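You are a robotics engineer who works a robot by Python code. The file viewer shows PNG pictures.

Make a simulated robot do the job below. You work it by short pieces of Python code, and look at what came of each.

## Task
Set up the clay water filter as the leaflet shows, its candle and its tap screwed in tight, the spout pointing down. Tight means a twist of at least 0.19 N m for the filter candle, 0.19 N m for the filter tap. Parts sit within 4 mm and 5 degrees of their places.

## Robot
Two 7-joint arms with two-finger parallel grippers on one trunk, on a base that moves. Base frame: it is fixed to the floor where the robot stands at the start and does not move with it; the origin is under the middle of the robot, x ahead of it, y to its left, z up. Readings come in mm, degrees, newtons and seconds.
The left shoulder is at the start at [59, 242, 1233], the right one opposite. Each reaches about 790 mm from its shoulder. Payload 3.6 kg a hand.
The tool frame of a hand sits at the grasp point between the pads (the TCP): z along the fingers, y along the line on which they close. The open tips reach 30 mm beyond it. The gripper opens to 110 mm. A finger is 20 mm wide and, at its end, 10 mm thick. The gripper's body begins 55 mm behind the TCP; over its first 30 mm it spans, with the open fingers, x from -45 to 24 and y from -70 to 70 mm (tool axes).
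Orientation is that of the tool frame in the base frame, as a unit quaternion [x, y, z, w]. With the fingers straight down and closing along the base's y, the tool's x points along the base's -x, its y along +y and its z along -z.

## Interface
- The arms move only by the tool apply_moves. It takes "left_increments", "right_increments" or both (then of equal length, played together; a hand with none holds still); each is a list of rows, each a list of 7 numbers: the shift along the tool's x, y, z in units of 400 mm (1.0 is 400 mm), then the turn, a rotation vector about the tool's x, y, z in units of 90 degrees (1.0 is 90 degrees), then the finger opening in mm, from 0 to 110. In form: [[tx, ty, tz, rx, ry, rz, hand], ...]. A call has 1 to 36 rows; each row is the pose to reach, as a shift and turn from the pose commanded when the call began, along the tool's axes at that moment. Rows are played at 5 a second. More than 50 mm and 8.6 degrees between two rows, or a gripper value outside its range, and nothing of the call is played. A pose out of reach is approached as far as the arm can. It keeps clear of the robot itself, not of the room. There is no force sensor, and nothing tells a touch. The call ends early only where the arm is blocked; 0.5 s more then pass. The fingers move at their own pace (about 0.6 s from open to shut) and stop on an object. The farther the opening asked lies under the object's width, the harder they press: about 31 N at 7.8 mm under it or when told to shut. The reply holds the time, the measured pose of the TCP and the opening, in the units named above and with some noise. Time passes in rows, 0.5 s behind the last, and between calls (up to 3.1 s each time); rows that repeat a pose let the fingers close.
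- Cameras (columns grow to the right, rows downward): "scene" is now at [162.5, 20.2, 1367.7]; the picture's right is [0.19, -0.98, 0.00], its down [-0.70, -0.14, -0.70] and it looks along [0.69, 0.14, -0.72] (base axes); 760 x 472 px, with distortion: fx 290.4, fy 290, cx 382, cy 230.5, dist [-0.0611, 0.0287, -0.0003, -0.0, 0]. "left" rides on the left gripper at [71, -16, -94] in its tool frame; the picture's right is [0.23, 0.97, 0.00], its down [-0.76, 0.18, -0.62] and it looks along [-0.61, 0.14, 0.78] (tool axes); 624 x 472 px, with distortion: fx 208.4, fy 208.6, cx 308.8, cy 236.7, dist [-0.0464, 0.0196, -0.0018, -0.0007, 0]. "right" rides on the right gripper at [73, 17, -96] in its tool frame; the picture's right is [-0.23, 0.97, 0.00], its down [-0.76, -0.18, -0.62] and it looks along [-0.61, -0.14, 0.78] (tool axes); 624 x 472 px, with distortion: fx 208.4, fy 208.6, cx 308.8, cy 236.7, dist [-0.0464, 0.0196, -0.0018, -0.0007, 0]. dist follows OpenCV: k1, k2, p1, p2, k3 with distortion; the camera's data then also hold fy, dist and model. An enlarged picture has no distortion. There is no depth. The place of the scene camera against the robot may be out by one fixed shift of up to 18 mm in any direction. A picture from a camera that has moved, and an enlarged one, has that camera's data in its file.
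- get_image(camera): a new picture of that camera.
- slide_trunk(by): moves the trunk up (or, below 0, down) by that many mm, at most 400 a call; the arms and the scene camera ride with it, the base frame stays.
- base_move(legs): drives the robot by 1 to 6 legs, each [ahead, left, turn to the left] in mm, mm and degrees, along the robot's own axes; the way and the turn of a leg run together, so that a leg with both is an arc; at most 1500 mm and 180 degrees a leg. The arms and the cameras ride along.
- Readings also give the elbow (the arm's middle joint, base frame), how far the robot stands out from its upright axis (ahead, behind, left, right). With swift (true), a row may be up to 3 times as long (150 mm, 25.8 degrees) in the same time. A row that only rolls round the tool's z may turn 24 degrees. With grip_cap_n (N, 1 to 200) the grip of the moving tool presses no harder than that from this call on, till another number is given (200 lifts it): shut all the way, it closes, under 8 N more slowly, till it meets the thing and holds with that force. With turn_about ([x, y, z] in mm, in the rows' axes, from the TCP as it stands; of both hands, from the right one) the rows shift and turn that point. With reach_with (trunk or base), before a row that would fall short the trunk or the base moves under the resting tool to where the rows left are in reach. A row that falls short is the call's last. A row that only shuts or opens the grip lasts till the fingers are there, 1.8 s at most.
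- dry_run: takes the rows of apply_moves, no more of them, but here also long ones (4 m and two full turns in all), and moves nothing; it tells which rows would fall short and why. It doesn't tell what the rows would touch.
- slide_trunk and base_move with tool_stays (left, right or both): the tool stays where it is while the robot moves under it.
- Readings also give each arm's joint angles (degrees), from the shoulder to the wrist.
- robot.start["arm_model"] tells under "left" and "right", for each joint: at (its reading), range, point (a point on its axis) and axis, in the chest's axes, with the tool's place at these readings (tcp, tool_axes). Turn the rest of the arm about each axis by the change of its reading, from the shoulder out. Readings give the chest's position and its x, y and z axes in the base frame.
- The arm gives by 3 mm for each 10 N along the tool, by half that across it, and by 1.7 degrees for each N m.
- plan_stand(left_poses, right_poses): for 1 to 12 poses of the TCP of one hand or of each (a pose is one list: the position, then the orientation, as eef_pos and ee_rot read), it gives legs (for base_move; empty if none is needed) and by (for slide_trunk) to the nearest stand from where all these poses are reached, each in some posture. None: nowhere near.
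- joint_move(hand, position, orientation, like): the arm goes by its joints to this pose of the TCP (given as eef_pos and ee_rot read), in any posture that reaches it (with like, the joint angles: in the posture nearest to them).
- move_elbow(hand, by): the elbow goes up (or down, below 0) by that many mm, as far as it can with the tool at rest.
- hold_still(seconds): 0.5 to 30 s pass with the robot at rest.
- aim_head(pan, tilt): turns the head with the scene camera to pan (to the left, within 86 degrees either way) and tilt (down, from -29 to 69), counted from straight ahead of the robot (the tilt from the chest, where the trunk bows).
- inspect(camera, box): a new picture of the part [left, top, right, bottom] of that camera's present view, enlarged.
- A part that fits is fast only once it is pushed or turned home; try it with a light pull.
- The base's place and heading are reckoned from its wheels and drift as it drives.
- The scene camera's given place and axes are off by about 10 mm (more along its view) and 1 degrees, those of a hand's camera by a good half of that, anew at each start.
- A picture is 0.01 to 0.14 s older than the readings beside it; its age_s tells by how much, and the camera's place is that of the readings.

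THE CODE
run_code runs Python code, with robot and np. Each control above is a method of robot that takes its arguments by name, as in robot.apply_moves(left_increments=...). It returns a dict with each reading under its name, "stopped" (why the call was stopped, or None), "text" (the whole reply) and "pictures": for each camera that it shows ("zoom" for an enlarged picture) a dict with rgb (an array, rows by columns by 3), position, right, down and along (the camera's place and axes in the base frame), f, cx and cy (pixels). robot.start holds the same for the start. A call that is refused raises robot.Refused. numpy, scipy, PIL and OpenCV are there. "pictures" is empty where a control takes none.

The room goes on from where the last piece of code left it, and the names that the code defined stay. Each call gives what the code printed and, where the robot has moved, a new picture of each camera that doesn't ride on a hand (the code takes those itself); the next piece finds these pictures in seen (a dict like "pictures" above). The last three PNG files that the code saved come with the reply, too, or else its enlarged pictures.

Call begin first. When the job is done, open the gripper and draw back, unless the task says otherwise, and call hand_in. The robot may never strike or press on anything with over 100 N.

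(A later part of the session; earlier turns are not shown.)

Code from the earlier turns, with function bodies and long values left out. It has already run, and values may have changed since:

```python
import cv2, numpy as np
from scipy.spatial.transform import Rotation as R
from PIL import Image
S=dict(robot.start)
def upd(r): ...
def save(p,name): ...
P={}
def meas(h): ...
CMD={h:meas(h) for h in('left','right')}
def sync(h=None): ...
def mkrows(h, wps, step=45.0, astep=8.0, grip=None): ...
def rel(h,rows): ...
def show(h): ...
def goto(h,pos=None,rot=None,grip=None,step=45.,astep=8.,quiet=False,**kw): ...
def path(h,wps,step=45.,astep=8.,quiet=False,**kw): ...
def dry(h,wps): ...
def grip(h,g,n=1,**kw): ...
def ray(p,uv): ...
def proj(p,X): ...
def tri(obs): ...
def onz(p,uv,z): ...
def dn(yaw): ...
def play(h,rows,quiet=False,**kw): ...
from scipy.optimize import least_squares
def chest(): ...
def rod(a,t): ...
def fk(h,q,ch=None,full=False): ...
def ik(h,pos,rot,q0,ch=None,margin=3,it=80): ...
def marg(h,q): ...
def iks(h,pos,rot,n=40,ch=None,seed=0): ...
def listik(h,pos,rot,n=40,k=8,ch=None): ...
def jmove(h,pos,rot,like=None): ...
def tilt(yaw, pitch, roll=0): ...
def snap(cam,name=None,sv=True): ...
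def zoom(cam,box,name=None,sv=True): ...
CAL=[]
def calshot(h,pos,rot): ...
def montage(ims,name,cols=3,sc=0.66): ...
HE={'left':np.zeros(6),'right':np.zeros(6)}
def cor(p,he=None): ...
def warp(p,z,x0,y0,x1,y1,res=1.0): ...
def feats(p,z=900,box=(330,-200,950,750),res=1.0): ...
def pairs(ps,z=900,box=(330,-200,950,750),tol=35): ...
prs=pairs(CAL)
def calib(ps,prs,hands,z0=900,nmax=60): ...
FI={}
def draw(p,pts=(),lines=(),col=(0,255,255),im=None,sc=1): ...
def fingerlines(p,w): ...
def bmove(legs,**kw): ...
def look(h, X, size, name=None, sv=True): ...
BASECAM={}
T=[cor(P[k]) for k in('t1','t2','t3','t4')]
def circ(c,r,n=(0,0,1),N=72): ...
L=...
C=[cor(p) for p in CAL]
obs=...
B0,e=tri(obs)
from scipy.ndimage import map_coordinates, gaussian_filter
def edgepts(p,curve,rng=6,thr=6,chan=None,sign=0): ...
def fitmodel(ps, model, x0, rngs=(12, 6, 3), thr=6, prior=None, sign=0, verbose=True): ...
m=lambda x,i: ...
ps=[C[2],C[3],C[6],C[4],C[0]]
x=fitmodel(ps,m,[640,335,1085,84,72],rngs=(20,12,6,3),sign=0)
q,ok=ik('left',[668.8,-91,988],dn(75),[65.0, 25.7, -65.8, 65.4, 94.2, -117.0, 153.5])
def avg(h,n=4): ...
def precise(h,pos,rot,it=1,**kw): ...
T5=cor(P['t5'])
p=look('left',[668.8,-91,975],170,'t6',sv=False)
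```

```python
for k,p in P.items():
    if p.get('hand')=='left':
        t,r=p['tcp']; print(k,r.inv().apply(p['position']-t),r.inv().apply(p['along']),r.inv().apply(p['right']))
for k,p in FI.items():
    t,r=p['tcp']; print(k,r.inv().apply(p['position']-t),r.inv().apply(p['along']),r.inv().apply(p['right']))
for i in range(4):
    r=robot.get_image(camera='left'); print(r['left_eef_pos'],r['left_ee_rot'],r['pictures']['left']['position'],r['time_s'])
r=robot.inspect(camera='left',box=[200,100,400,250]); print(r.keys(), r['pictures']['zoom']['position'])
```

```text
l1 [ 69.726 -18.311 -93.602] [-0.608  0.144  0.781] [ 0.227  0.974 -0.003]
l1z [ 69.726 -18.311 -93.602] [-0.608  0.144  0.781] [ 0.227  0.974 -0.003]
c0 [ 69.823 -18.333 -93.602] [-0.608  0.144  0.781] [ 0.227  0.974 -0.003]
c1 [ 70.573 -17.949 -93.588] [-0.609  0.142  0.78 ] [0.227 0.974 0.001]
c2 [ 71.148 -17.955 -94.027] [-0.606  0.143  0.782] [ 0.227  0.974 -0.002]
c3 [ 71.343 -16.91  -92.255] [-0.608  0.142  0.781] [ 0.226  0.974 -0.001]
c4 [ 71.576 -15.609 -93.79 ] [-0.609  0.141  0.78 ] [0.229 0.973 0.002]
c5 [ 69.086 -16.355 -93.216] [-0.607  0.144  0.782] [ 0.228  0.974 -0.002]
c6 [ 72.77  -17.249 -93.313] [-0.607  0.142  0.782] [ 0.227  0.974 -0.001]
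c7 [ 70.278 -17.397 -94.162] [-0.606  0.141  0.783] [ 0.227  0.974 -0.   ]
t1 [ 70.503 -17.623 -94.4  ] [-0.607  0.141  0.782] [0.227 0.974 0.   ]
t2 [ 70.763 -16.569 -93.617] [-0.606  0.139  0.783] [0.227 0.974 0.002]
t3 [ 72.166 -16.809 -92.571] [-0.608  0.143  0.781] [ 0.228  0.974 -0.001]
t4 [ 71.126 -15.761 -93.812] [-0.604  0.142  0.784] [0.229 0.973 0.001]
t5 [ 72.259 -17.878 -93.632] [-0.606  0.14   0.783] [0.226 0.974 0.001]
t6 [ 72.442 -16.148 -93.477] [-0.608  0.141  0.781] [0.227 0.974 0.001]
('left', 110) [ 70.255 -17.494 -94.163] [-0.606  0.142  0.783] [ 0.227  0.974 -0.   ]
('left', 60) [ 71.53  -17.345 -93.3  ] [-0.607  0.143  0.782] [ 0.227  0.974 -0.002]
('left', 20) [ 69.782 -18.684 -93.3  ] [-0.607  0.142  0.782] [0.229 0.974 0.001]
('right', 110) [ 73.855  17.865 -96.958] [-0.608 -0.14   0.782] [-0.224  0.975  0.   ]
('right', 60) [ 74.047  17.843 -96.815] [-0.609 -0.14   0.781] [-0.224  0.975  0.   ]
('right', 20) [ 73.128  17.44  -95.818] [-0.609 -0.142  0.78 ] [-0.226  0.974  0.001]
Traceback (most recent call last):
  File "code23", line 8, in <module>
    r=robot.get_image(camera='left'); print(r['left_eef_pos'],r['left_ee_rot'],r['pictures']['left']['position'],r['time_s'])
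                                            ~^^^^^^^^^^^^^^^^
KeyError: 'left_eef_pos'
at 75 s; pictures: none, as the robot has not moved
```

```python
NOM={'left':(np.array([71,-17,-93.6]),None),'right':(np.array([73.5,17.3,-96.3]),None)}
ax=np.mean([p['tcp'][1].inv().apply(np.stack([p['right'],p['down'],p['along']])) for p in CAL],0)
def fromtcp(p,t,r):
    q=dict(p); q['position']=t+r.apply(NOM['left'][0]); q['right'],q['down'],q['along']=r.apply(ax); return q
alt=[fromtcp(p,*p['tcp']) for p in CAL]
_=calib(alt,prs,['left'],z0=920)
cm=[([470,380,1230],-13,0),([540,400,1230],-13,-10),([560,330,1240],-45,-10),([520,450,1230],20,-10),([450,320,1200],-20,15),([520,470,1220],-70,0),([540,330,1230],45,0),([480,420,1230],-13,0)]
for p,(c,y,pt) in zip(CAL,cm):
    t,r=p['tcp']; print('reading-cmd',t-c,' cam-cmd',p['position']-tilt(y,pt).apply(NOM['left'][0])-c, np.degrees((r*tilt(y,pt).inv()).as_rotvec()))
```

```text
z 919.0857620239748 rms 0.2688468677870313 sd [1.568 0.587 1.089 1.796 0.049 0.104 0.123]
{'left': array([  1.455,  -2.294, -16.19 ,   0.21 ,   0.685,  -0.352]), 'right': array([0., 0., 0., 0., 0., 0.])}
[[ 0.06 -0.22 -0.13  0.02  0.02  0.03]
 [ 0.09  0.09  0.3  -0.06 -0.03 -0.  ]
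 [-0.18  0.3  -0.26  0.04  0.01  0.05]
 [-0.28 -0.3   0.5   0.01 -0.01 -0.  ]
 [ 0.42  0.11  0.22 -0.05  0.04 -0.04]
 [-0.04 -0.12  0.    0.02  0.03 -0.05]
 [ 0.02  0.1  -0.23 -0.03 -0.01  0.02]
 [-0.05  0.03 -0.43  0.04 -0.05 -0.01]]
reading-cmd [0.7 0.3 0.4]  cam-cmd [ 1.404 -0.907  0.3  ] [-0.241 -0.088  0.029]
reading-cmd [ 1.2 -0.4  0.7]  cam-cmd [ 1.917 -1.408  0.893] [-0.06   0.281  0.102]
reading-cmd [ 1.   0.1 -0.6]  cam-cmd [ 0.47  -0.328 -0.107] [-0.118  0.112  0.022]
reading-cmd [0.1 0.7 1.1]  cam-cmd [0.017 0.73  0.093] [-0.13   0.229  0.12 ]
reading-cmd [-0.2 -0.7 -2.2]  cam-cmd [-0.576  1.233 -2.635] [ 0.067 -0.301 -0.309]
reading-cmd [-1.2  1.1 -0.4]  cam-cmd [ 0.158 -0.704 -0.6  ] [ 0.16   0.028 -0.05 ]
reading-cmd [ 0.   0.3 -1.4]  cam-cmd [-1.116 -0.975 -1.6  ] [-0.106 -0.044  0.028]
reading-cmd [-0.8  0.6 -1. ]  cam-cmd [-0.396 -0.007 -0.6  ] [ 0.101 -0.127 -0.085]
at 75 s; pictures: none, as the robot has not moved
```

```python
axr=np.mean([p['tcp'][1].inv().apply(np.stack([p['right'],p['down'],p['along']])) for k,p in FI.items() if k[0]=='right'],0)
MNT={'left':(NOM['left'][0],ax),'right':(NOM['right'][0],axr)}
HE['left']=np.array([1.455,-2.294,-15.5,0.21,0.685,-0.352])
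def cor(p,he=None):
    if 'hand' not in p or p.get('cor'): return p
    h=p['hand']; q=dict(p)
    if not p.get('mounted'):
        t,r=p['tcp']; q['position']=t+r.apply(MNT[h][0]); q['right'],q['down'],q['along']=r.apply(MNT[h][1]); q['mounted']=True
    he=HE[h] if he is None else he
    M=np.stack([q['right'],q['down'],q['along']],1); U,_,Vt=np.linalg.svd(M); M=U@Vt
    q['position']=q['position']+M@he[:3]; M2=M@R.from_rotvec(np.radians(he[3:6])).as_matrix()
    q['right'],q['down'],q['along']=M2.T; q['cor']=True; return q
def look(h,X,size,name=None,sv=False,wait=True):
    if wait: upd(robot.hold_still(seconds=0.5))
    p=dict(BASECAM[h]['p']); p['tcp']=meas(h)
    u=proj(cor(p),X); w=size/2; hh=w*472/624
    u=np.clip(u,[w,hh],[624-w,472-hh])
    return cor(zoom(h,[u[0]-w,u[1]-hh,u[0]+w,u[1]+hh],name,sv))
T=[cor(P[k]) for k in('t1','t2','t3','t4','t5','t6')]
top,e=tri(list(zip(T,[(317,293),(308,325),(291,313),(324,286),(317,286),(302,303)]))); print('top',top,e)
t,r=meas('left'); print('in tool',r.inv().apply(top-t))
L=[circ(top,8),circ(top-[0,0,2.5],10.5),circ([top[0],top[1],top[2]-48],16),circ([top[0],top[1],926],16)]
montage([draw(p,lines=L+fingerlines(p,43.6)) for p in T[4:]]+[draw(cor(FI['left',g]),lines=fingerlines(FI['left',g],FI['left',g]['w'])) for g in(110,20)],'m',cols=2,sc=1)
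```

```text
top [668.176 -89.976 992.125] [1.1, 0.7, 1.5, 1.4, 1.5, 0.6]
in tool [-0.122  1.171 -4.93 ]
at 75 s; pictures: m.png
```

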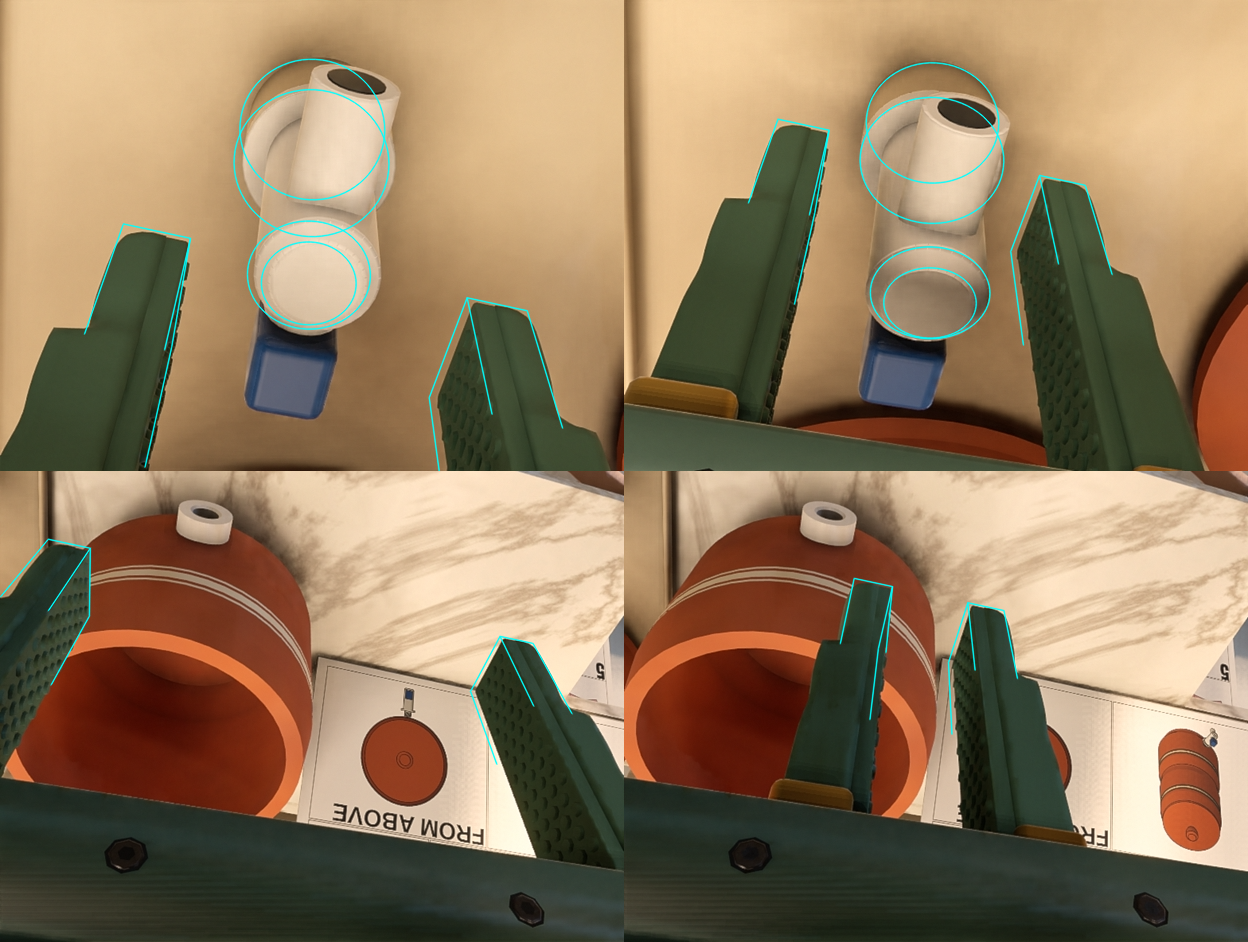

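```python
grip('left',28,n=2,quiet=True); grip('left',0,n=3)
a=look('left',top-[0,0,17],170,'t7')
p0=CMD['left'][0].copy()
goto('left',p0+[0,0,8],step=4)
goto('left',p0+[0,0,45],step=8)
b=look('left',top+[0,0,45-17],170,'t8')
montage([a['rgb'],b['rgb']],'m',cols=2,sc=1)
s=snap('scene'); u=proj(s,top+[0,0,25]); z=zoom('scene',[u[0]-50,u[1]-35,u[0]+50,u[1]+35],'z')
```

```text
left pos [669.3 -90.7 987.7] err [0.3 0.3 0.7] roterr [ 0.21 -0.27 -0.19] grip 21.0 J [54.8, 20.0, -55.1, 37.9, 79.7, -89.6, 148.0] t 77.0
left pos [668.3 -91.1 995.8] err [-0.7 -0.1  0.8] roterr [ 0.28 -0.36 -0.19] grip 21.0 J [54.6, 21.3, -54.9, 41.0, 80.3, -91.6, 150.1] t 78.3
left pos [ 669.1  -92.  1032.4] err [ 0.1 -1.   0.4] roterr [ 0.12 -0.34 -0.19] grip 21.0 J [55.4, 24.6, -53.7, 49.6, 83.9, -99.5, 156.8] t 79.7
at 80 s; pictures: scene, m.png, z.png
```

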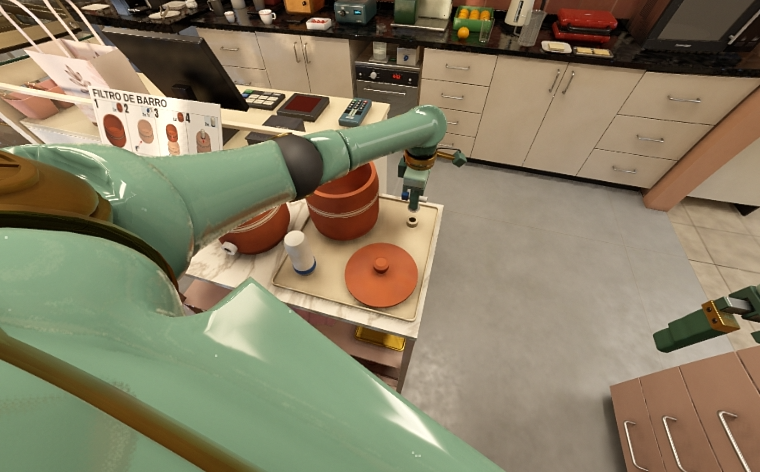

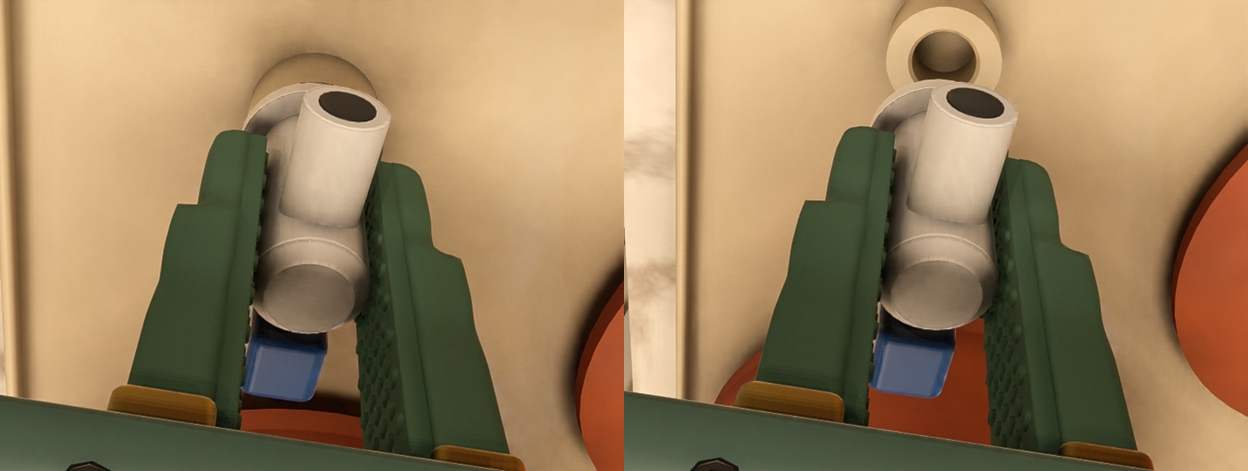

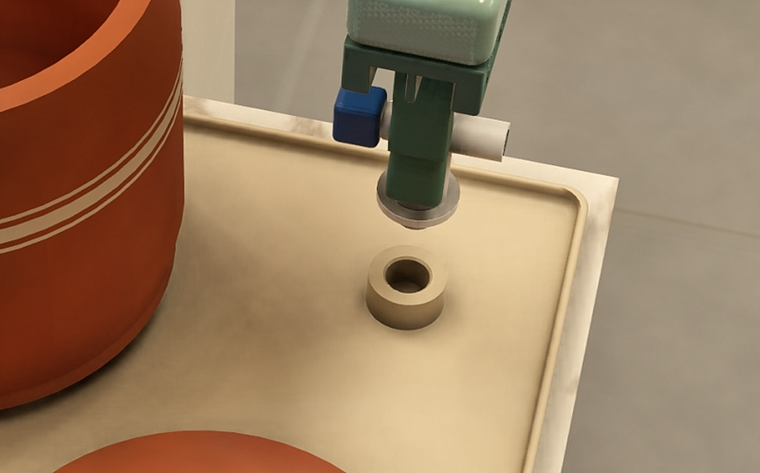

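```python
print('bag',onz(P['s1'],(135,460),0),onz(P['s1'],(140,415),0),'chair legs',onz(P['s1'],(193,383),0),onz(P['s1'],(197,329),0))
goto('left',[660,-100,1090],tilt(55,0),quiet=True)
goto('left',[620,-100,1200],tilt(0,10),quiet=True)
goto('left',[540,-100,1300],tilt(-70,80))
upd(robot.aim_head(pan=10,tilt=40))
s=snap('scene'); t,r=meas('left'); u=proj(s,t+r.apply([0,0,30])); z=zoom('scene',[u[0]-60,u[1]-38,u[0]+60,u[1]+38],'z')
```

```text
bag [  -5.025 1331.225    0.   ] [  56.023 1550.441    0.   ] chair legs [ 290.985 1542.743    0.   ] [ 464.352 1966.054    0.   ]
left pos [ 539.4 -101.5 1300.8] err [-0.6 -1.5  0.8] roterr [-0.01 -0.18 -0.19] grip 20.9 J [21.6, 67.1, -33.3, 131.6, 29.3, -26.1, 51.1] t 86.2
at 87 s; pictures: scene, z.png
```

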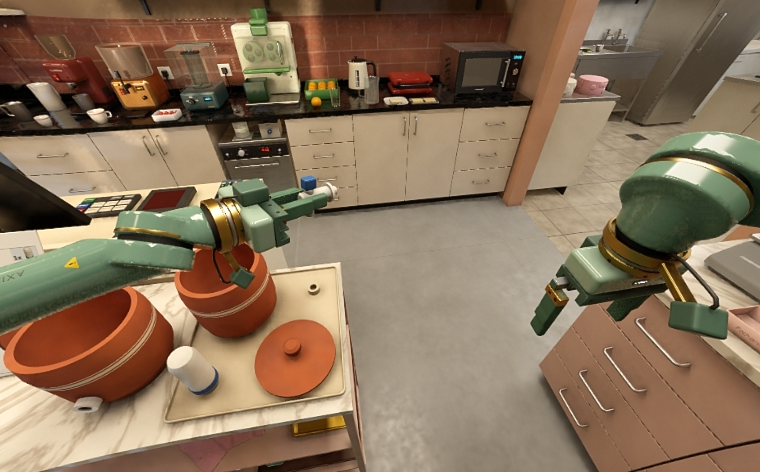

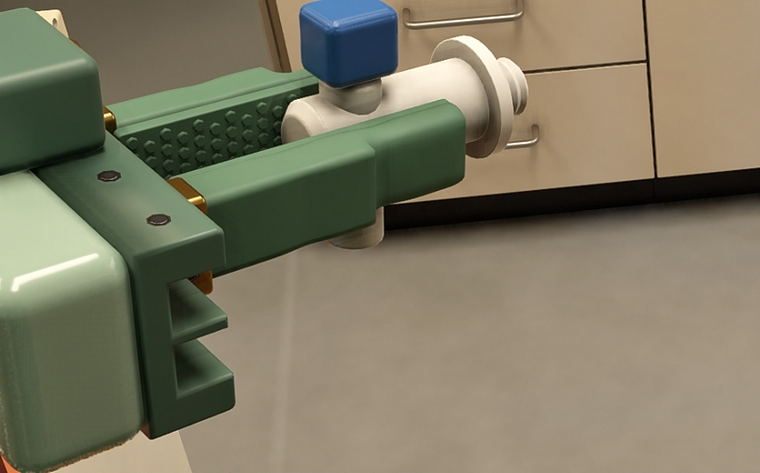

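```python
goto('left',[470,-130,1380],tilt(-104,90))
upd(robot.hold_still(seconds=0.5))
s=snap('scene'); t,r=meas('left'); u=proj(s,t+r.apply([0,0,25])); z=zoom('scene',[u[0]-55,u[1]-34,u[0]+55,u[1]+34],'z'); 
print(np.linalg.norm(t-z['position']),z['f'],z['along']@(t-z['position']), r.apply([0,0,1])@(t-z['position']))
```

```text
left pos [ 467.5 -131.8 1380.6] err [-2.5 -1.8  0.6] roterr [ 0.49 -0.23  0.04] grip 20.9 J [103.2, 71.2, -114.3, 124.7, 26.9, 23.0, 45.5] t 89.1
367.8011555174889 1989.5 357.83944 -12.03450743853625
at 90 s; pictures: scene, z.png
```

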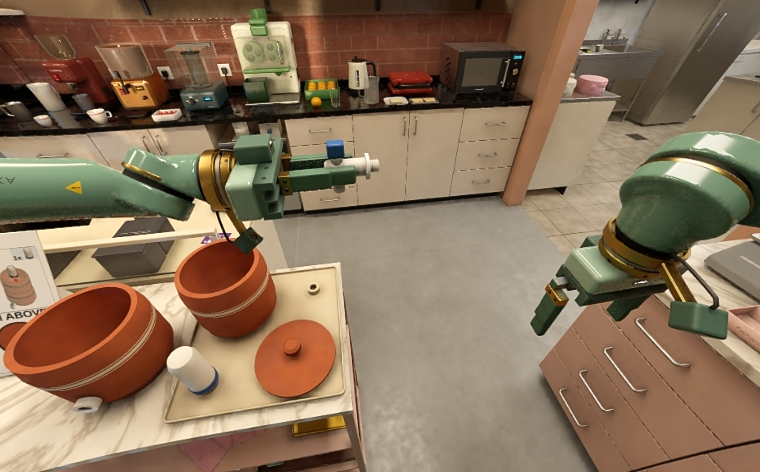

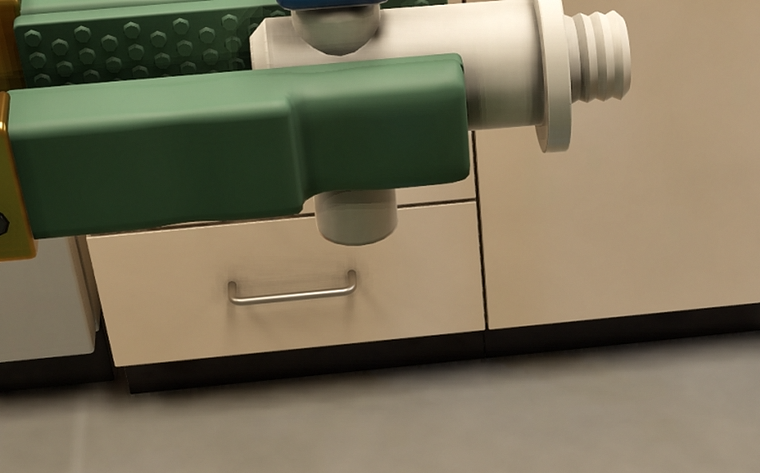

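```python
z1=zoom('scene',[310,135,400,191],'z1',sv=False)
goto('left',[470,-130,1380],tilt(-104,90,-62)); upd(robot.hold_still(seconds=0.5))
z2=zoom('scene',[310,135,400,191],'z2',sv=False)
goto('left',[470,-130,1380],tilt(-104,90,28)); upd(robot.hold_still(seconds=0.5))
z3=zoom('scene',[310,135,400,191],'z3',sv=False)
montage([z1['rgb'],z2['rgb'],z3['rgb']],'m',cols=1,sc=1); print(z1['f'])
```

```text
left pos [ 468.2 -131.1 1378.8] err [-1.8 -1.1 -1.2] roterr [ 0.05 -0.3  -0.13] grip 20.9 J [114.7, 68.6, -128.4, 124.5, 38.5, 27.3, 94.7] t 91.5
left pos [ 468.3 -132.2 1380. ] err [-1.7 -2.2  0. ] roterr [ 0.09 -0.36  0.17] grip 20.9 J [92.3, 72.2, -102.1, 124.6, 16.9, 21.2, 27.0] t 95.0
2413.4
at 95 s; pictures: scene, m.png
```

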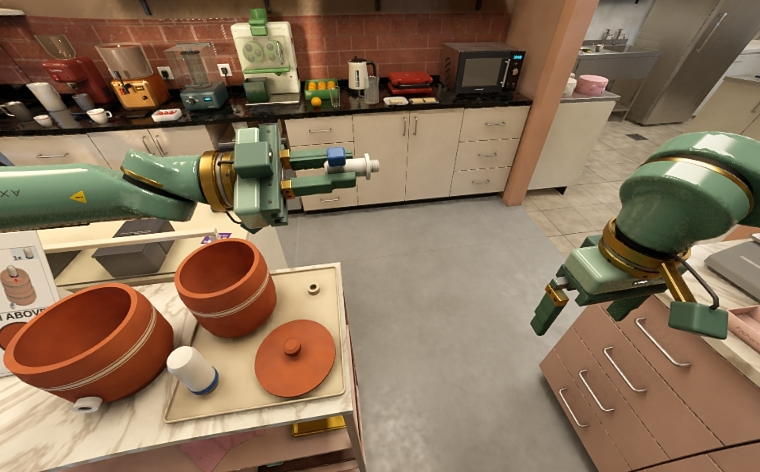

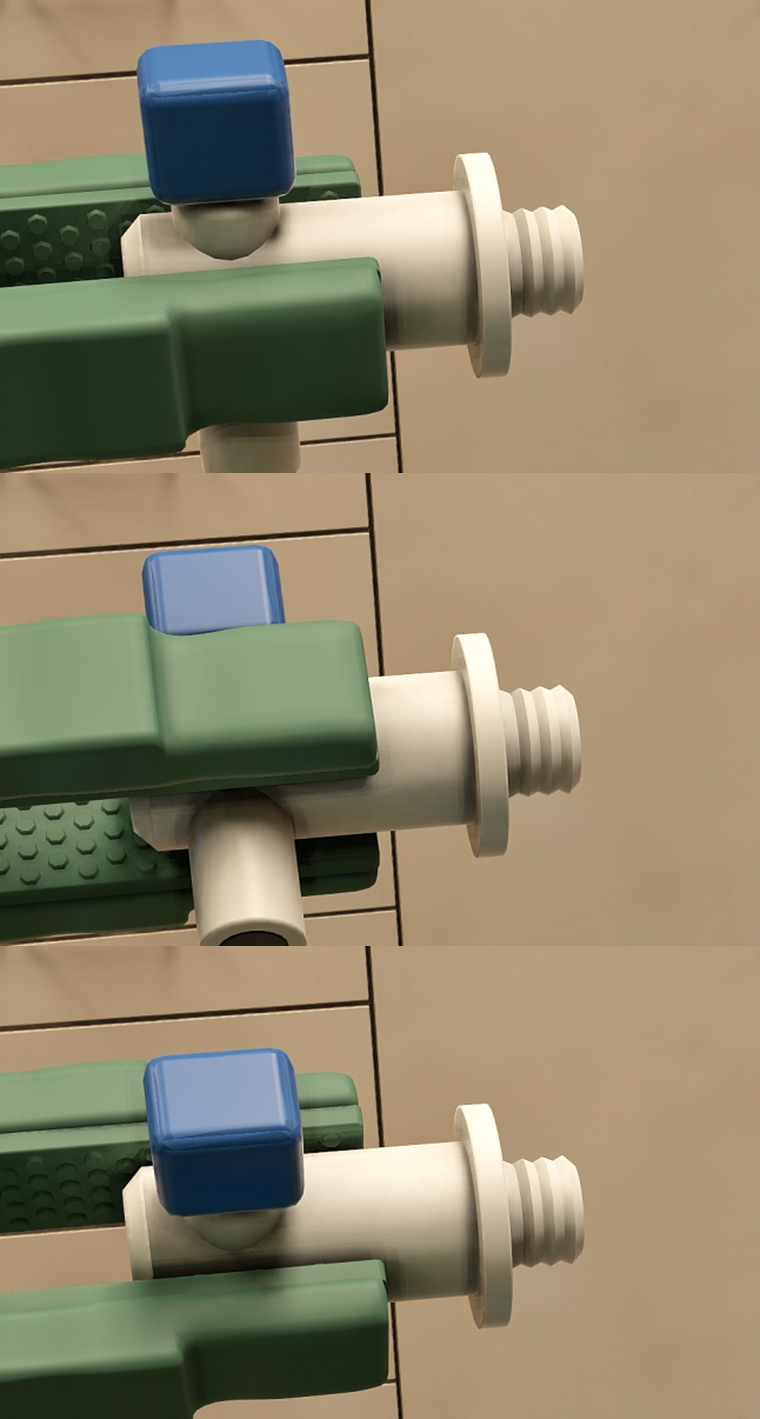

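```python
def base_to(x,y,hd,turn_first=False):
    bx,by,bh=S['robot x, y, heading']
    h0=hd if turn_first else bh
    d=R.from_euler('z',-h0,degrees=True).apply([x-bx,y-by,0])
    legs=[[d[0],d[1],0]]
    if abs(hd-bh)>0.3: legs=([[0,0,hd-bh]]+legs) if turn_first else (legs+[[0,0,hd-bh]])
    return bmove(legs)
goto('left',[500,0,1330],tilt(-70,90,0))
base_to(44,402,15)
upd(robot.aim_head(pan=-20,tilt=52))
show('left');show('right')
```

```text
left pos [ 497.9   -0.4 1329.2] err [-2.1 -0.4 -0.8] roterr [ 0.15 -0.5  -0.01] grip 20.9 J [58.4, 99.6, -87.5, 142.9, 92.5, 28.8, -36.6] t 97.1
None [40.2, 404.9, 15.8] [436.0, 308.0, 620.0, 522.0]
left pos [ 313.8  758.8 1330.2] err [ 0.2 -0.1 -0.1] roterr [0. 0. 0.] grip 20.9 J [58.4, 99.4, -87.4, 142.9, 92.7, 28.7, -36.7] t 104.4
right pos [ 457.   313.9 1228.7] err [-0.1 -0.2  0. ] roterr [ 0.04 -0.11 -0.11] grip 109.8 J [109.3, 46.6, -114.6, 119.5, -110.5, 88.4, -156.7] t 104.4
at 104 s; pictures: scene
```

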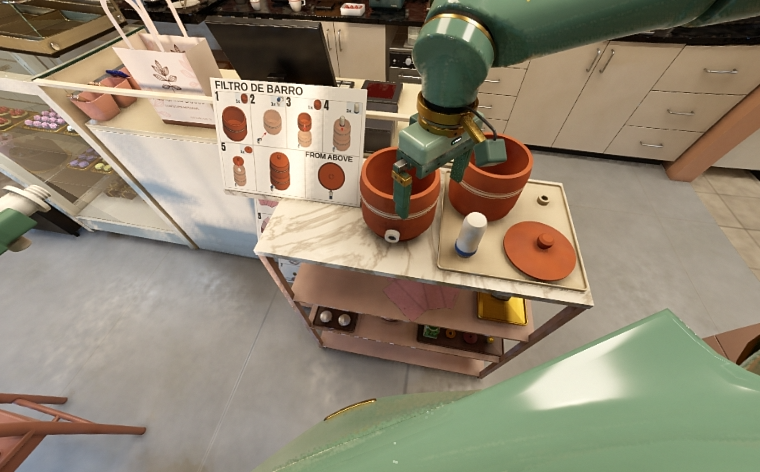

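```python
z=zoom('scene',[190,72,390,208],'z')
CALR=[]
def calshot(h,pos,rot,lst):
    goto(h,pos,rot,quiet=True)
    upd(robot.hold_still(seconds=0.5))
    p=zoom(h,[130,0,490,270]); lst.append(p)
    print(h,S[h+'_eef_pos'],S[h+'_joint angles'])
for pos,y,pt in [([480,380,1220],30,0),([540,420,1220],20,-10),([540,330,1210],70,-10),([560,440,1230],110,0),([450,330,1180],50,20),([440,420,1170],20,25),([540,380,1220],60,-20),([480,300,1220],40,0)]:
    try: calshot('right',pos,tilt(y,pt),CALR)
    except RuntimeError as e: pass
montage([p['rgb'] for p in CALR],'m1')
```

```text
right [480.3, 379.9, 1219.6] [104.6, 33.9, -111.3, 107.0, -108.8, 87.9, -150.0]
right [543.3, 422.2, 1219.8] [101.2, 19.5, -111.9, 75.4, -98.3, 98.0, -163.2]
STOPPED None
time_s: 109.2
left_eef_pos: [314.0, 758.7, 1330.2]
left_ee_rot: [0.121, 0.696, -0.115, 0.698]
left_grip_width: 20.9
left_joint angles: [59.6, 99.0, -89.3, 142.5, 92.0, 29.0, -36.8]
left_elbow: [-101.4, 938.3, 1444.1]
right_eef_pos: [541.3, 401.9, 1217.9]
right_ee_rot: [-0.258, 0.962, -0.024, -0.083]
right_grip_width: 109.8
right_joint angles: [107.1, 19.2, -122.6, 78.7, -89.0, 90.5, -172.1]
right_elbow: [436.6, 184.5, 1505.0]
right hand out of reach, approached as far as the arm can: row 2 (row 2: joint 7 at its end (1 is at the shoulder); short by 7.0 mm and 4.0 degrees)
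right joints allow a turn about the tool's z of: [350.0, 0.0]
trunk travel left (down, up): [-545.0, 218.0]
robot x, y, heading: [40.3, 404.9, 15.8]
stands out: [562.0, 308.0, 620.0, 399.0]
chest position: [45.5, 404.3, 1436.3]
chest axes: [[0.9618, 0.2733, -0.0154], [-0.2733, 0.9619, 0.0], [0.0148, 0.0042, 0.9999]]
head pan, tilt: [-20.0, 51.9]
right pos [ 541.3  401.9 1217.9] err [ 1.3 71.9  7.9] roterr [ -0.06  -0.21 -39.96] grip 109.8 J [107.1, 19.2, -122.6, 78.7, -89.0, 90.5, -172.1] t 109.2
STOPPED None
time_s: 109.9
left_eef_pos: [313.9, 758.7, 1330.5]
left_ee_rot: [0.122, 0.696, -0.115, 0.698]
left_grip_width: 20.9
left_joint angles: [59.8, 99.2, -89.0, 142.7, 92.4, 28.7, -36.8]
left_elbow: [-104.1, 940.7, 1444.2]
right_eef_pos: [542.2, 402.3, 1219.9]
right_ee_rot: [-0.258, 0.962, -0.024, -0.082]
right_grip_width: 109.8
right_joint angles: [106.1, 19.9, -120.4, 78.6, -91.5, 92.3, -172.3]
right_elbow: [437.0, 180.6, 1498.3]
right hand out of reach, approached as far as the arm can: row 1 (row 1: joint 7 at its end (1 is at the shoulder); short by 4.0 mm and 7.0 degrees)
right joints allow a turn about the tool's z of: [340.0, 0.0]
trunk travel left (down, up): [-545.0, 218.0]
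robot x, y, heading: [40.3, 404.9, 15.8]
stands out: [563.0, 308.0, 620.0, 402.0]
chest position: [45.9, 404.1, 1433.9]
chest axes: [[0.9618, 0.2733, -0.0157], [-0.2733, 0.9619, 0.0], [0.0151, 0.0043, 0.9999]]
head pan, tilt: [-20.0, 51.9]
right pos [ 542.2  402.3 1219.9] err [-17.8 -37.7 -10.1] roterr [-10.09   3.41 -79.77] grip 109.8 J [106.1, 19.9, -120.4, 78.6, -91.5, 92.3, -172.3] t 109.9
right [449.4, 329.4, 1178.5] [107.5, 50.8, -126.2, 130.5, -131.2, 61.1, -143.4]
right [440.2, 419.4, 1168.3] [98.4, 28.0, -117.1, 124.9, -148.7, 82.8, -101.3]
STOPPED None
time_s: 115.6
left_eef_pos: [314.0, 759.5, 1328.8]
left_ee_rot: [0.121, 0.696, -0.115, 0.698]
left_grip_width: 20.9
left_joint angles: [59.9, 99.4, -88.8, 142.9, 92.8, 28.4, -36.7]
left_elbow: [-104.4, 941.3, 1442.8]
right_eef_pos: [508.8, 392.3, 1202.2]
right_ee_rot: [-0.402, 0.914, -0.047, -0.034]
right_grip_width: 109.8
right_joint angles: [109.6, 22.6, -123.5, 94.5, -97.0, 83.4, -172.9]
right_elbow: [431.1, 164.3, 1512.6]
right hand out of reach, approached as far as the arm can: row 6 (row 6: joint 7 at its end (1 is at the shoulder); short by 8.0 mm and 4.0 degrees)
right joints allow a turn about the tool's z of: [350.0, 0.0]
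trunk travel left (down, up): [-545.0, 218.0]
robot x, y, heading: [40.2, 404.9, 15.8]
stands out: [515.0, 308.0, 621.0, 414.0]
chest position: [46.8, 404.3, 1433.1]
chest axes: [[0.9618, 0.2733, -0.0159], [-0.2733, 0.9619, -0.0001], [0.0153, 0.0044, 0.9999]]
head pan, tilt: [-20.0, 51.9]
right pos [ 508.8  392.3 1202.2] err [-31.2  12.3 -17.8] roterr [  9.55 -11.13 -11.86] grip 109.8 J [109.6, 22.6, -123.5, 94.5, -97.0, 83.4, -172.9] t 115.6
right [480.0, 298.3, 1219.5] [117.9, 44.1, -127.9, 115.8, -101.8, 77.8, -163.1]
at 118 s; pictures: scene, z.png, m1.png
```

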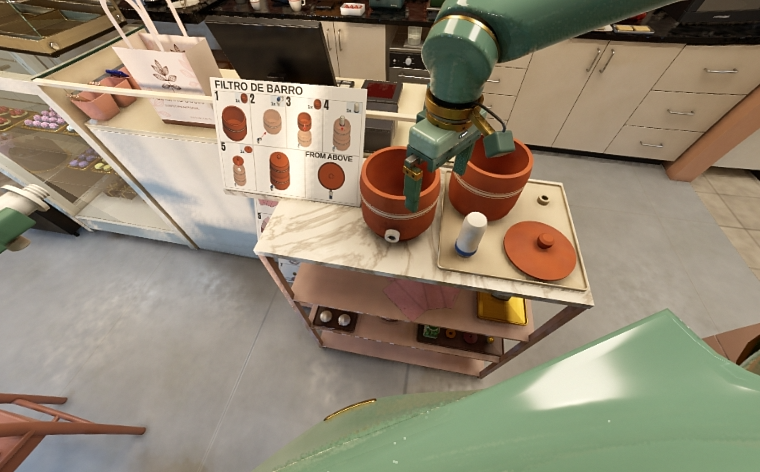

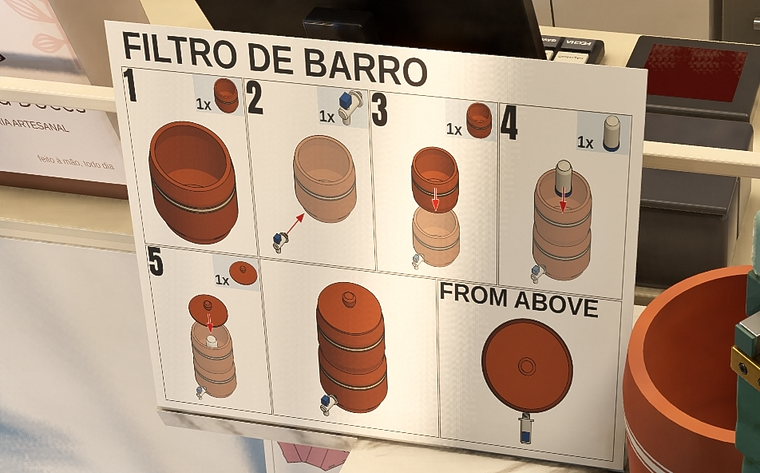

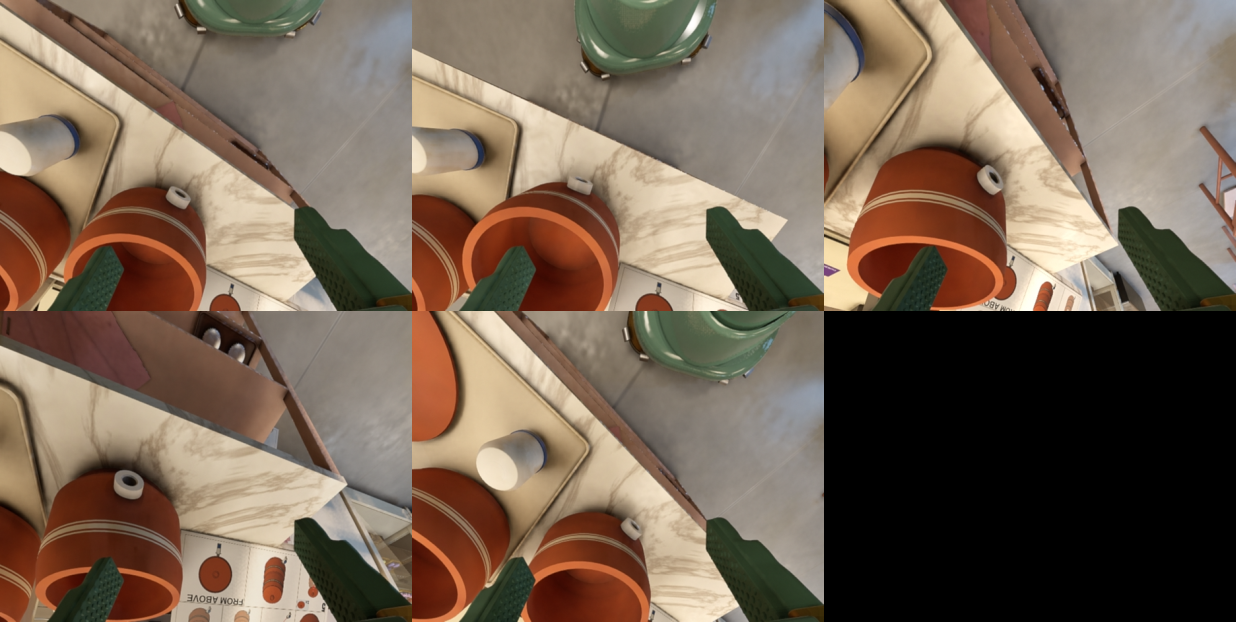

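```python
_play=play
def play(h,rows,quiet=False,check=True,**kw):
    if check:
        r0=CMD[h][1]; ch=[]
        for x in rows[:36]:
            if (r0.inv()*x[1]).magnitude()>np.radians(170): break
            ch.append(x)
        t=robot.dry_run(**{h+'_increments':rel(h,ch)})['text']
        if 'fall short' in t: print('DRY:',t); raise RuntimeError('dry')
    return _play(h,rows,quiet,**kw)
for pos,y,pt in [([530,400,1220],-20,0),([570,430,1230],-60,-5),([590,400,1230],-110,0),([470,440,1190],-20,20),([560,400,1220],-10,-18),([450,380,1190],0,15)]:
    try: calshot('right',pos,tilt(y,pt),CALR)
    except RuntimeError as e: pass
prsR=pairs(CALR,z=920); print([(i,j,len(a)) for i,j,a,b in prsR])
ZT2,he=calib(CALR,prsR,['right'],z0=920,nmax=40)
```

```text
right [528.9, 400.0, 1220.8] [108.4, 26.7, -118.6, 93.4, -98.4, 81.8, -107.4]
right [568.7, 428.5, 1230.1] [104.4, 21.8, -114.3, 77.3, -93.6, 85.1, -79.6]
right [589.2, 399.7, 1230.6] [105.3, 22.9, -117.3, 76.3, -96.5, 86.4, -31.9]
right [468.6, 440.9, 1190.1] [113.1, 10.1, -127.7, 107.3, -116.0, 76.7, -70.8]
right [557.6, 400.3, 1221.2] [103.5, 20.6, -121.1, 68.0, -79.3, 93.9, -146.3]
right [447.7, 381.0, 1190.0] [117.0, 24.7, -130.9, 122.6, -119.8, 68.3, -85.9]
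[(0, 1, 83), (0, 2, 59), (0, 3, 167), (0, 4, 93), (0, 5, 113), (0, 6, 70), (0, 7, 56), (0, 8, 99), (0, 9, 106), (0, 10, 196), (1, 2, 75), (1, 3, 103), (1, 4, 55), (1, 5, 241), (1, 6, 112), (1, 7, 110), (1, 8, 144), (1, 9, 187), (1, 10, 143), (2, 3, 97), (2, 4, 106), (2, 5, 114), (2, 6, 128), (2, 7, 99), (2, 8, 115), (2, 9, 123), (2, 10, 99), (3, 4, 85), (3, 5, 158), (3, 6, 119), (3, 7, 103), (3, 8, 190), (3, 9, 147), (3, 10, 297), (4, 5, 77), (4, 6, 80), (4, 7, 65), (4, 8, 89), (4, 9, 65), (4, 10, 90), (5, 6, 187), (5, 7, 139), (5, 8, 282), (5, 9, 330), (5, 10, 208), (6, 7, 179), (6, 8, 211), (6, 9, 187), (6, 10, 115), (7, 8, 153), (7, 9, 111), (7, 10, 107), (8, 9, 249), (8, 10, 215), (9, 10, 223)]
z 918.5181425712323 rms 0.3248116295948137 sd [1.067 0.483 0.618 1.376 0.036 0.083 0.077]
{'left': array([  1.455,  -2.294, -15.5  ,   0.21 ,   0.685,  -0.352]), 'right': array([ 1.115, -0.034, -0.019,  0.494,  0.39 , -0.425])}
[[ 0.55  0.5   0.27 -0.04  0.09 -0.02]
 [-0.27 -0.67 -0.07  0.04 -0.02 -0.02]
 [-0.24  0.22  0.24 -0.03 -0.   -0.02]
 [ 0.14  0.06 -0.54  0.    0.05  0.01]
 [ 0.09  0.16 -0.57  0.03 -0.06 -0.02]
 [-0.55 -0.37  0.32  0.03 -0.1   0.03]
 [ 0.4   0.24 -0.55  0.01  0.03  0.08]
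 [ 0.06  0.16 -0.33  0.06  0.03 -0.02]
 [-0.09 -0.06 -0.12  0.   -0.06 -0.07]
 [ 0.19 -0.17  0.82 -0.01  0.03 -0.  ]
 [-0.26 -0.17  0.63 -0.16 -0.    0.05]]
at 133 s; pictures: scene, 183_zoom.png, 187_zoom.png, 191_zoom.png
```

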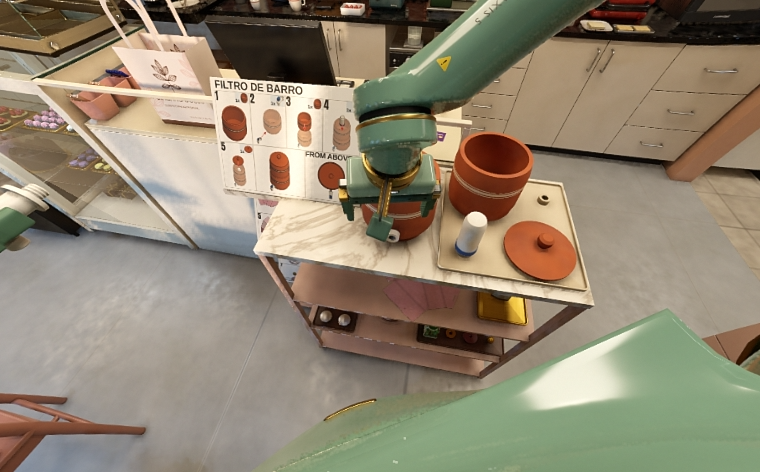

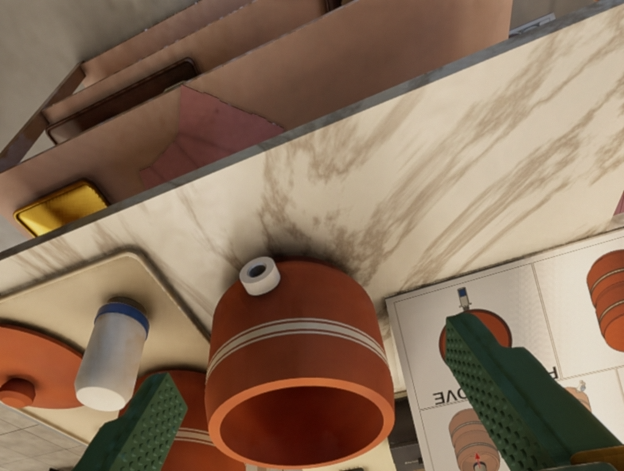

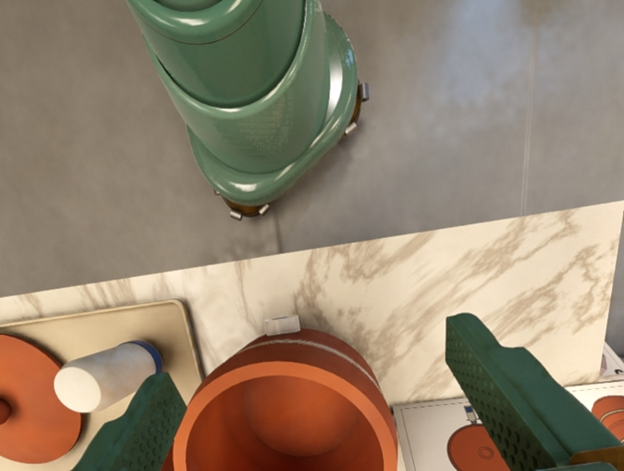

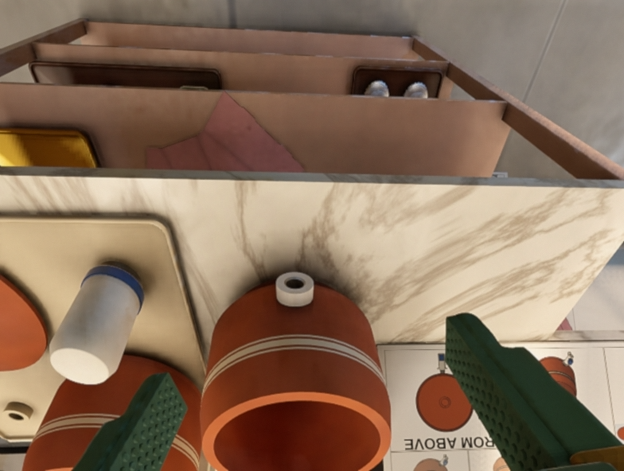

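```python
HE.update(he); ZT=918.8
CR=[cor(p) for p in CALR]
m=lambda x,i:[circ(x[:3],x[3])]
ps=[CR[k] for k in(0,1,2,3,5,6,7,8,9,10)]
x=fitmodel(ps,m,[639.3,332,1088,78.6],rngs=(10,6,3)); LP=x[:3].copy()
m2=lambda x,i:[circ(LP,x[0])]
print(fitmodel(ps,m2,[90],rngs=(4,3)))
B0,e=tri([(CR[8],(258,270)),(CR[10],(295,284)),(CR[3],(130/.66,(483-311)/.66))]); print(B0,e)
BV=[]
for pos,y,pt in [([430,380,1090],0,35),([440,320,1100],30,35),([450,450,1110],-25,30)]:
    goto('right',pos,tilt(y,pt)); BV.append(look('right',B0,90))
montage([draw(p,pts=[B0]) for p in BV],'m',cols=2,sc=1)
```

```text
fit [ 642.27  336.53 1089.48   79.36] n 525 med 0.28
fit [89.69] n 488 med 0.47
[89.687]
[538.549 364.074 975.601] [0.9, 1.2, 1.8]
right pos [ 428.7  381.1 1090.5] err [-1.3  1.1  0.5] roterr [-0.01  0.09 -0.36] grip 109.8 J [102.5, 7.9, -143.3, 124.2, -162.3, 83.7, -52.4] t 134.2
DRY: right hand would fall short: row 1, 2, 3, 4 (row 1: joint 3, 5 at its end (1 is at the shoulder); short by 9.0 mm and 4.0 degrees; another posture of the arm reaches the last pose; with reach_with the robot looks for a place from which the rows are in reach)
Traceback (most recent call last):
  File "code33", line 12, in <module>
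    goto('right',pos,tilt(y,pt)); BV.append(look('right',B0,90))
    ~~~~^^^^^^^^^^^^^^^^^^^^^^^^
  File "code3", line 44, in goto
    return play(h,mkrows(h,[(pos,rot)],step,astep,grip),quiet,**kw)
  File "code32", line 10, in play
    if 'fall short' in t: print('DRY:',t); raise RuntimeError('dry')
                                           ^^^^^^^^^^^^^^^^^^^^^^^^^
RuntimeError: dry
at 135 s; pictures: scene, 196_zoom.png
```

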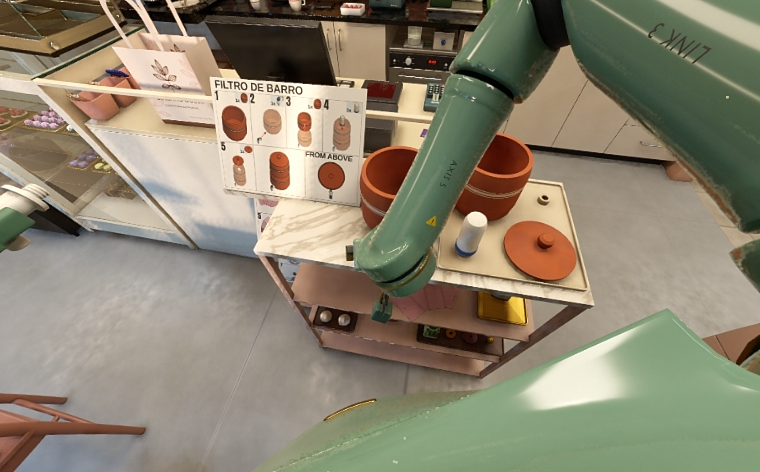

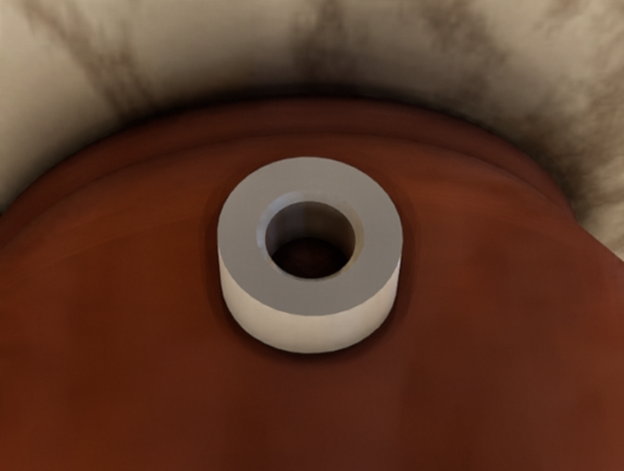

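```python
for pos,y,pt in [([460,460,1120],-25,22),([480,330,1150],20,15),([450,340,1130],45,25)]:
    try:
        goto('right',pos,tilt(y,pt)); BV.append(look('right',B0,80))
    except RuntimeError: pass
def hd(a): return np.array([np.cos(np.radians(a)),np.sin(np.radians(a)),0])
mb=lambda x,i:[circ(x[:3],x[4],hd(x[3]))]
xb=fitmodel(BV,mb,[*B0,-14.8,17.8],rngs=(14,8,4,3),thr=3)
print('dir from pot centre',np.degrees(np.arctan2(*(LP-xb[:3])[[1,0]])),np.linalg.norm((LP-xb[:3])[:2]))
montage([draw(p,lines=mb(xb,0)+[circ(xb[:3],10.3,hd(xb[3])),circ(xb[:3]+hd(xb[3])*1.5,8.7,hd(xb[3]))]) for p in BV],'m',cols=2,sc=1)
```

```text
right pos [ 459.8  460.9 1119.4] err [-0.2  0.9 -0.6] roterr [-0.08  0.16 -0.44] grip 109.8 J [99.9, 5.6, -125.6, 99.9, -127.2, 83.5, -64.5] t 135.9
right pos [ 478.5  330.7 1151.9] err [-1.5  0.7  1.9] roterr [-0.07  0.06 -0.15] grip 109.8 J [109.2, 39.2, -132.1, 121.6, -128.6, 63.6, -113.1] t 138.4
right pos [ 448.5  339.1 1131. ] err [-1.5 -0.9  1. ] roterr [-0.12 -0.32  0.12] grip 109.8 J [100.6, 47.5, -129.3, 130.0, -149.7, 58.5, -124.8] t 140.2
fit [536.48 363.59 975.53 -14.16  17.13] n 210 med 0.32
dir from pot centre -14.347548461259459 109.1958318652571
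at 141 s; pictures: scene, m.png
```

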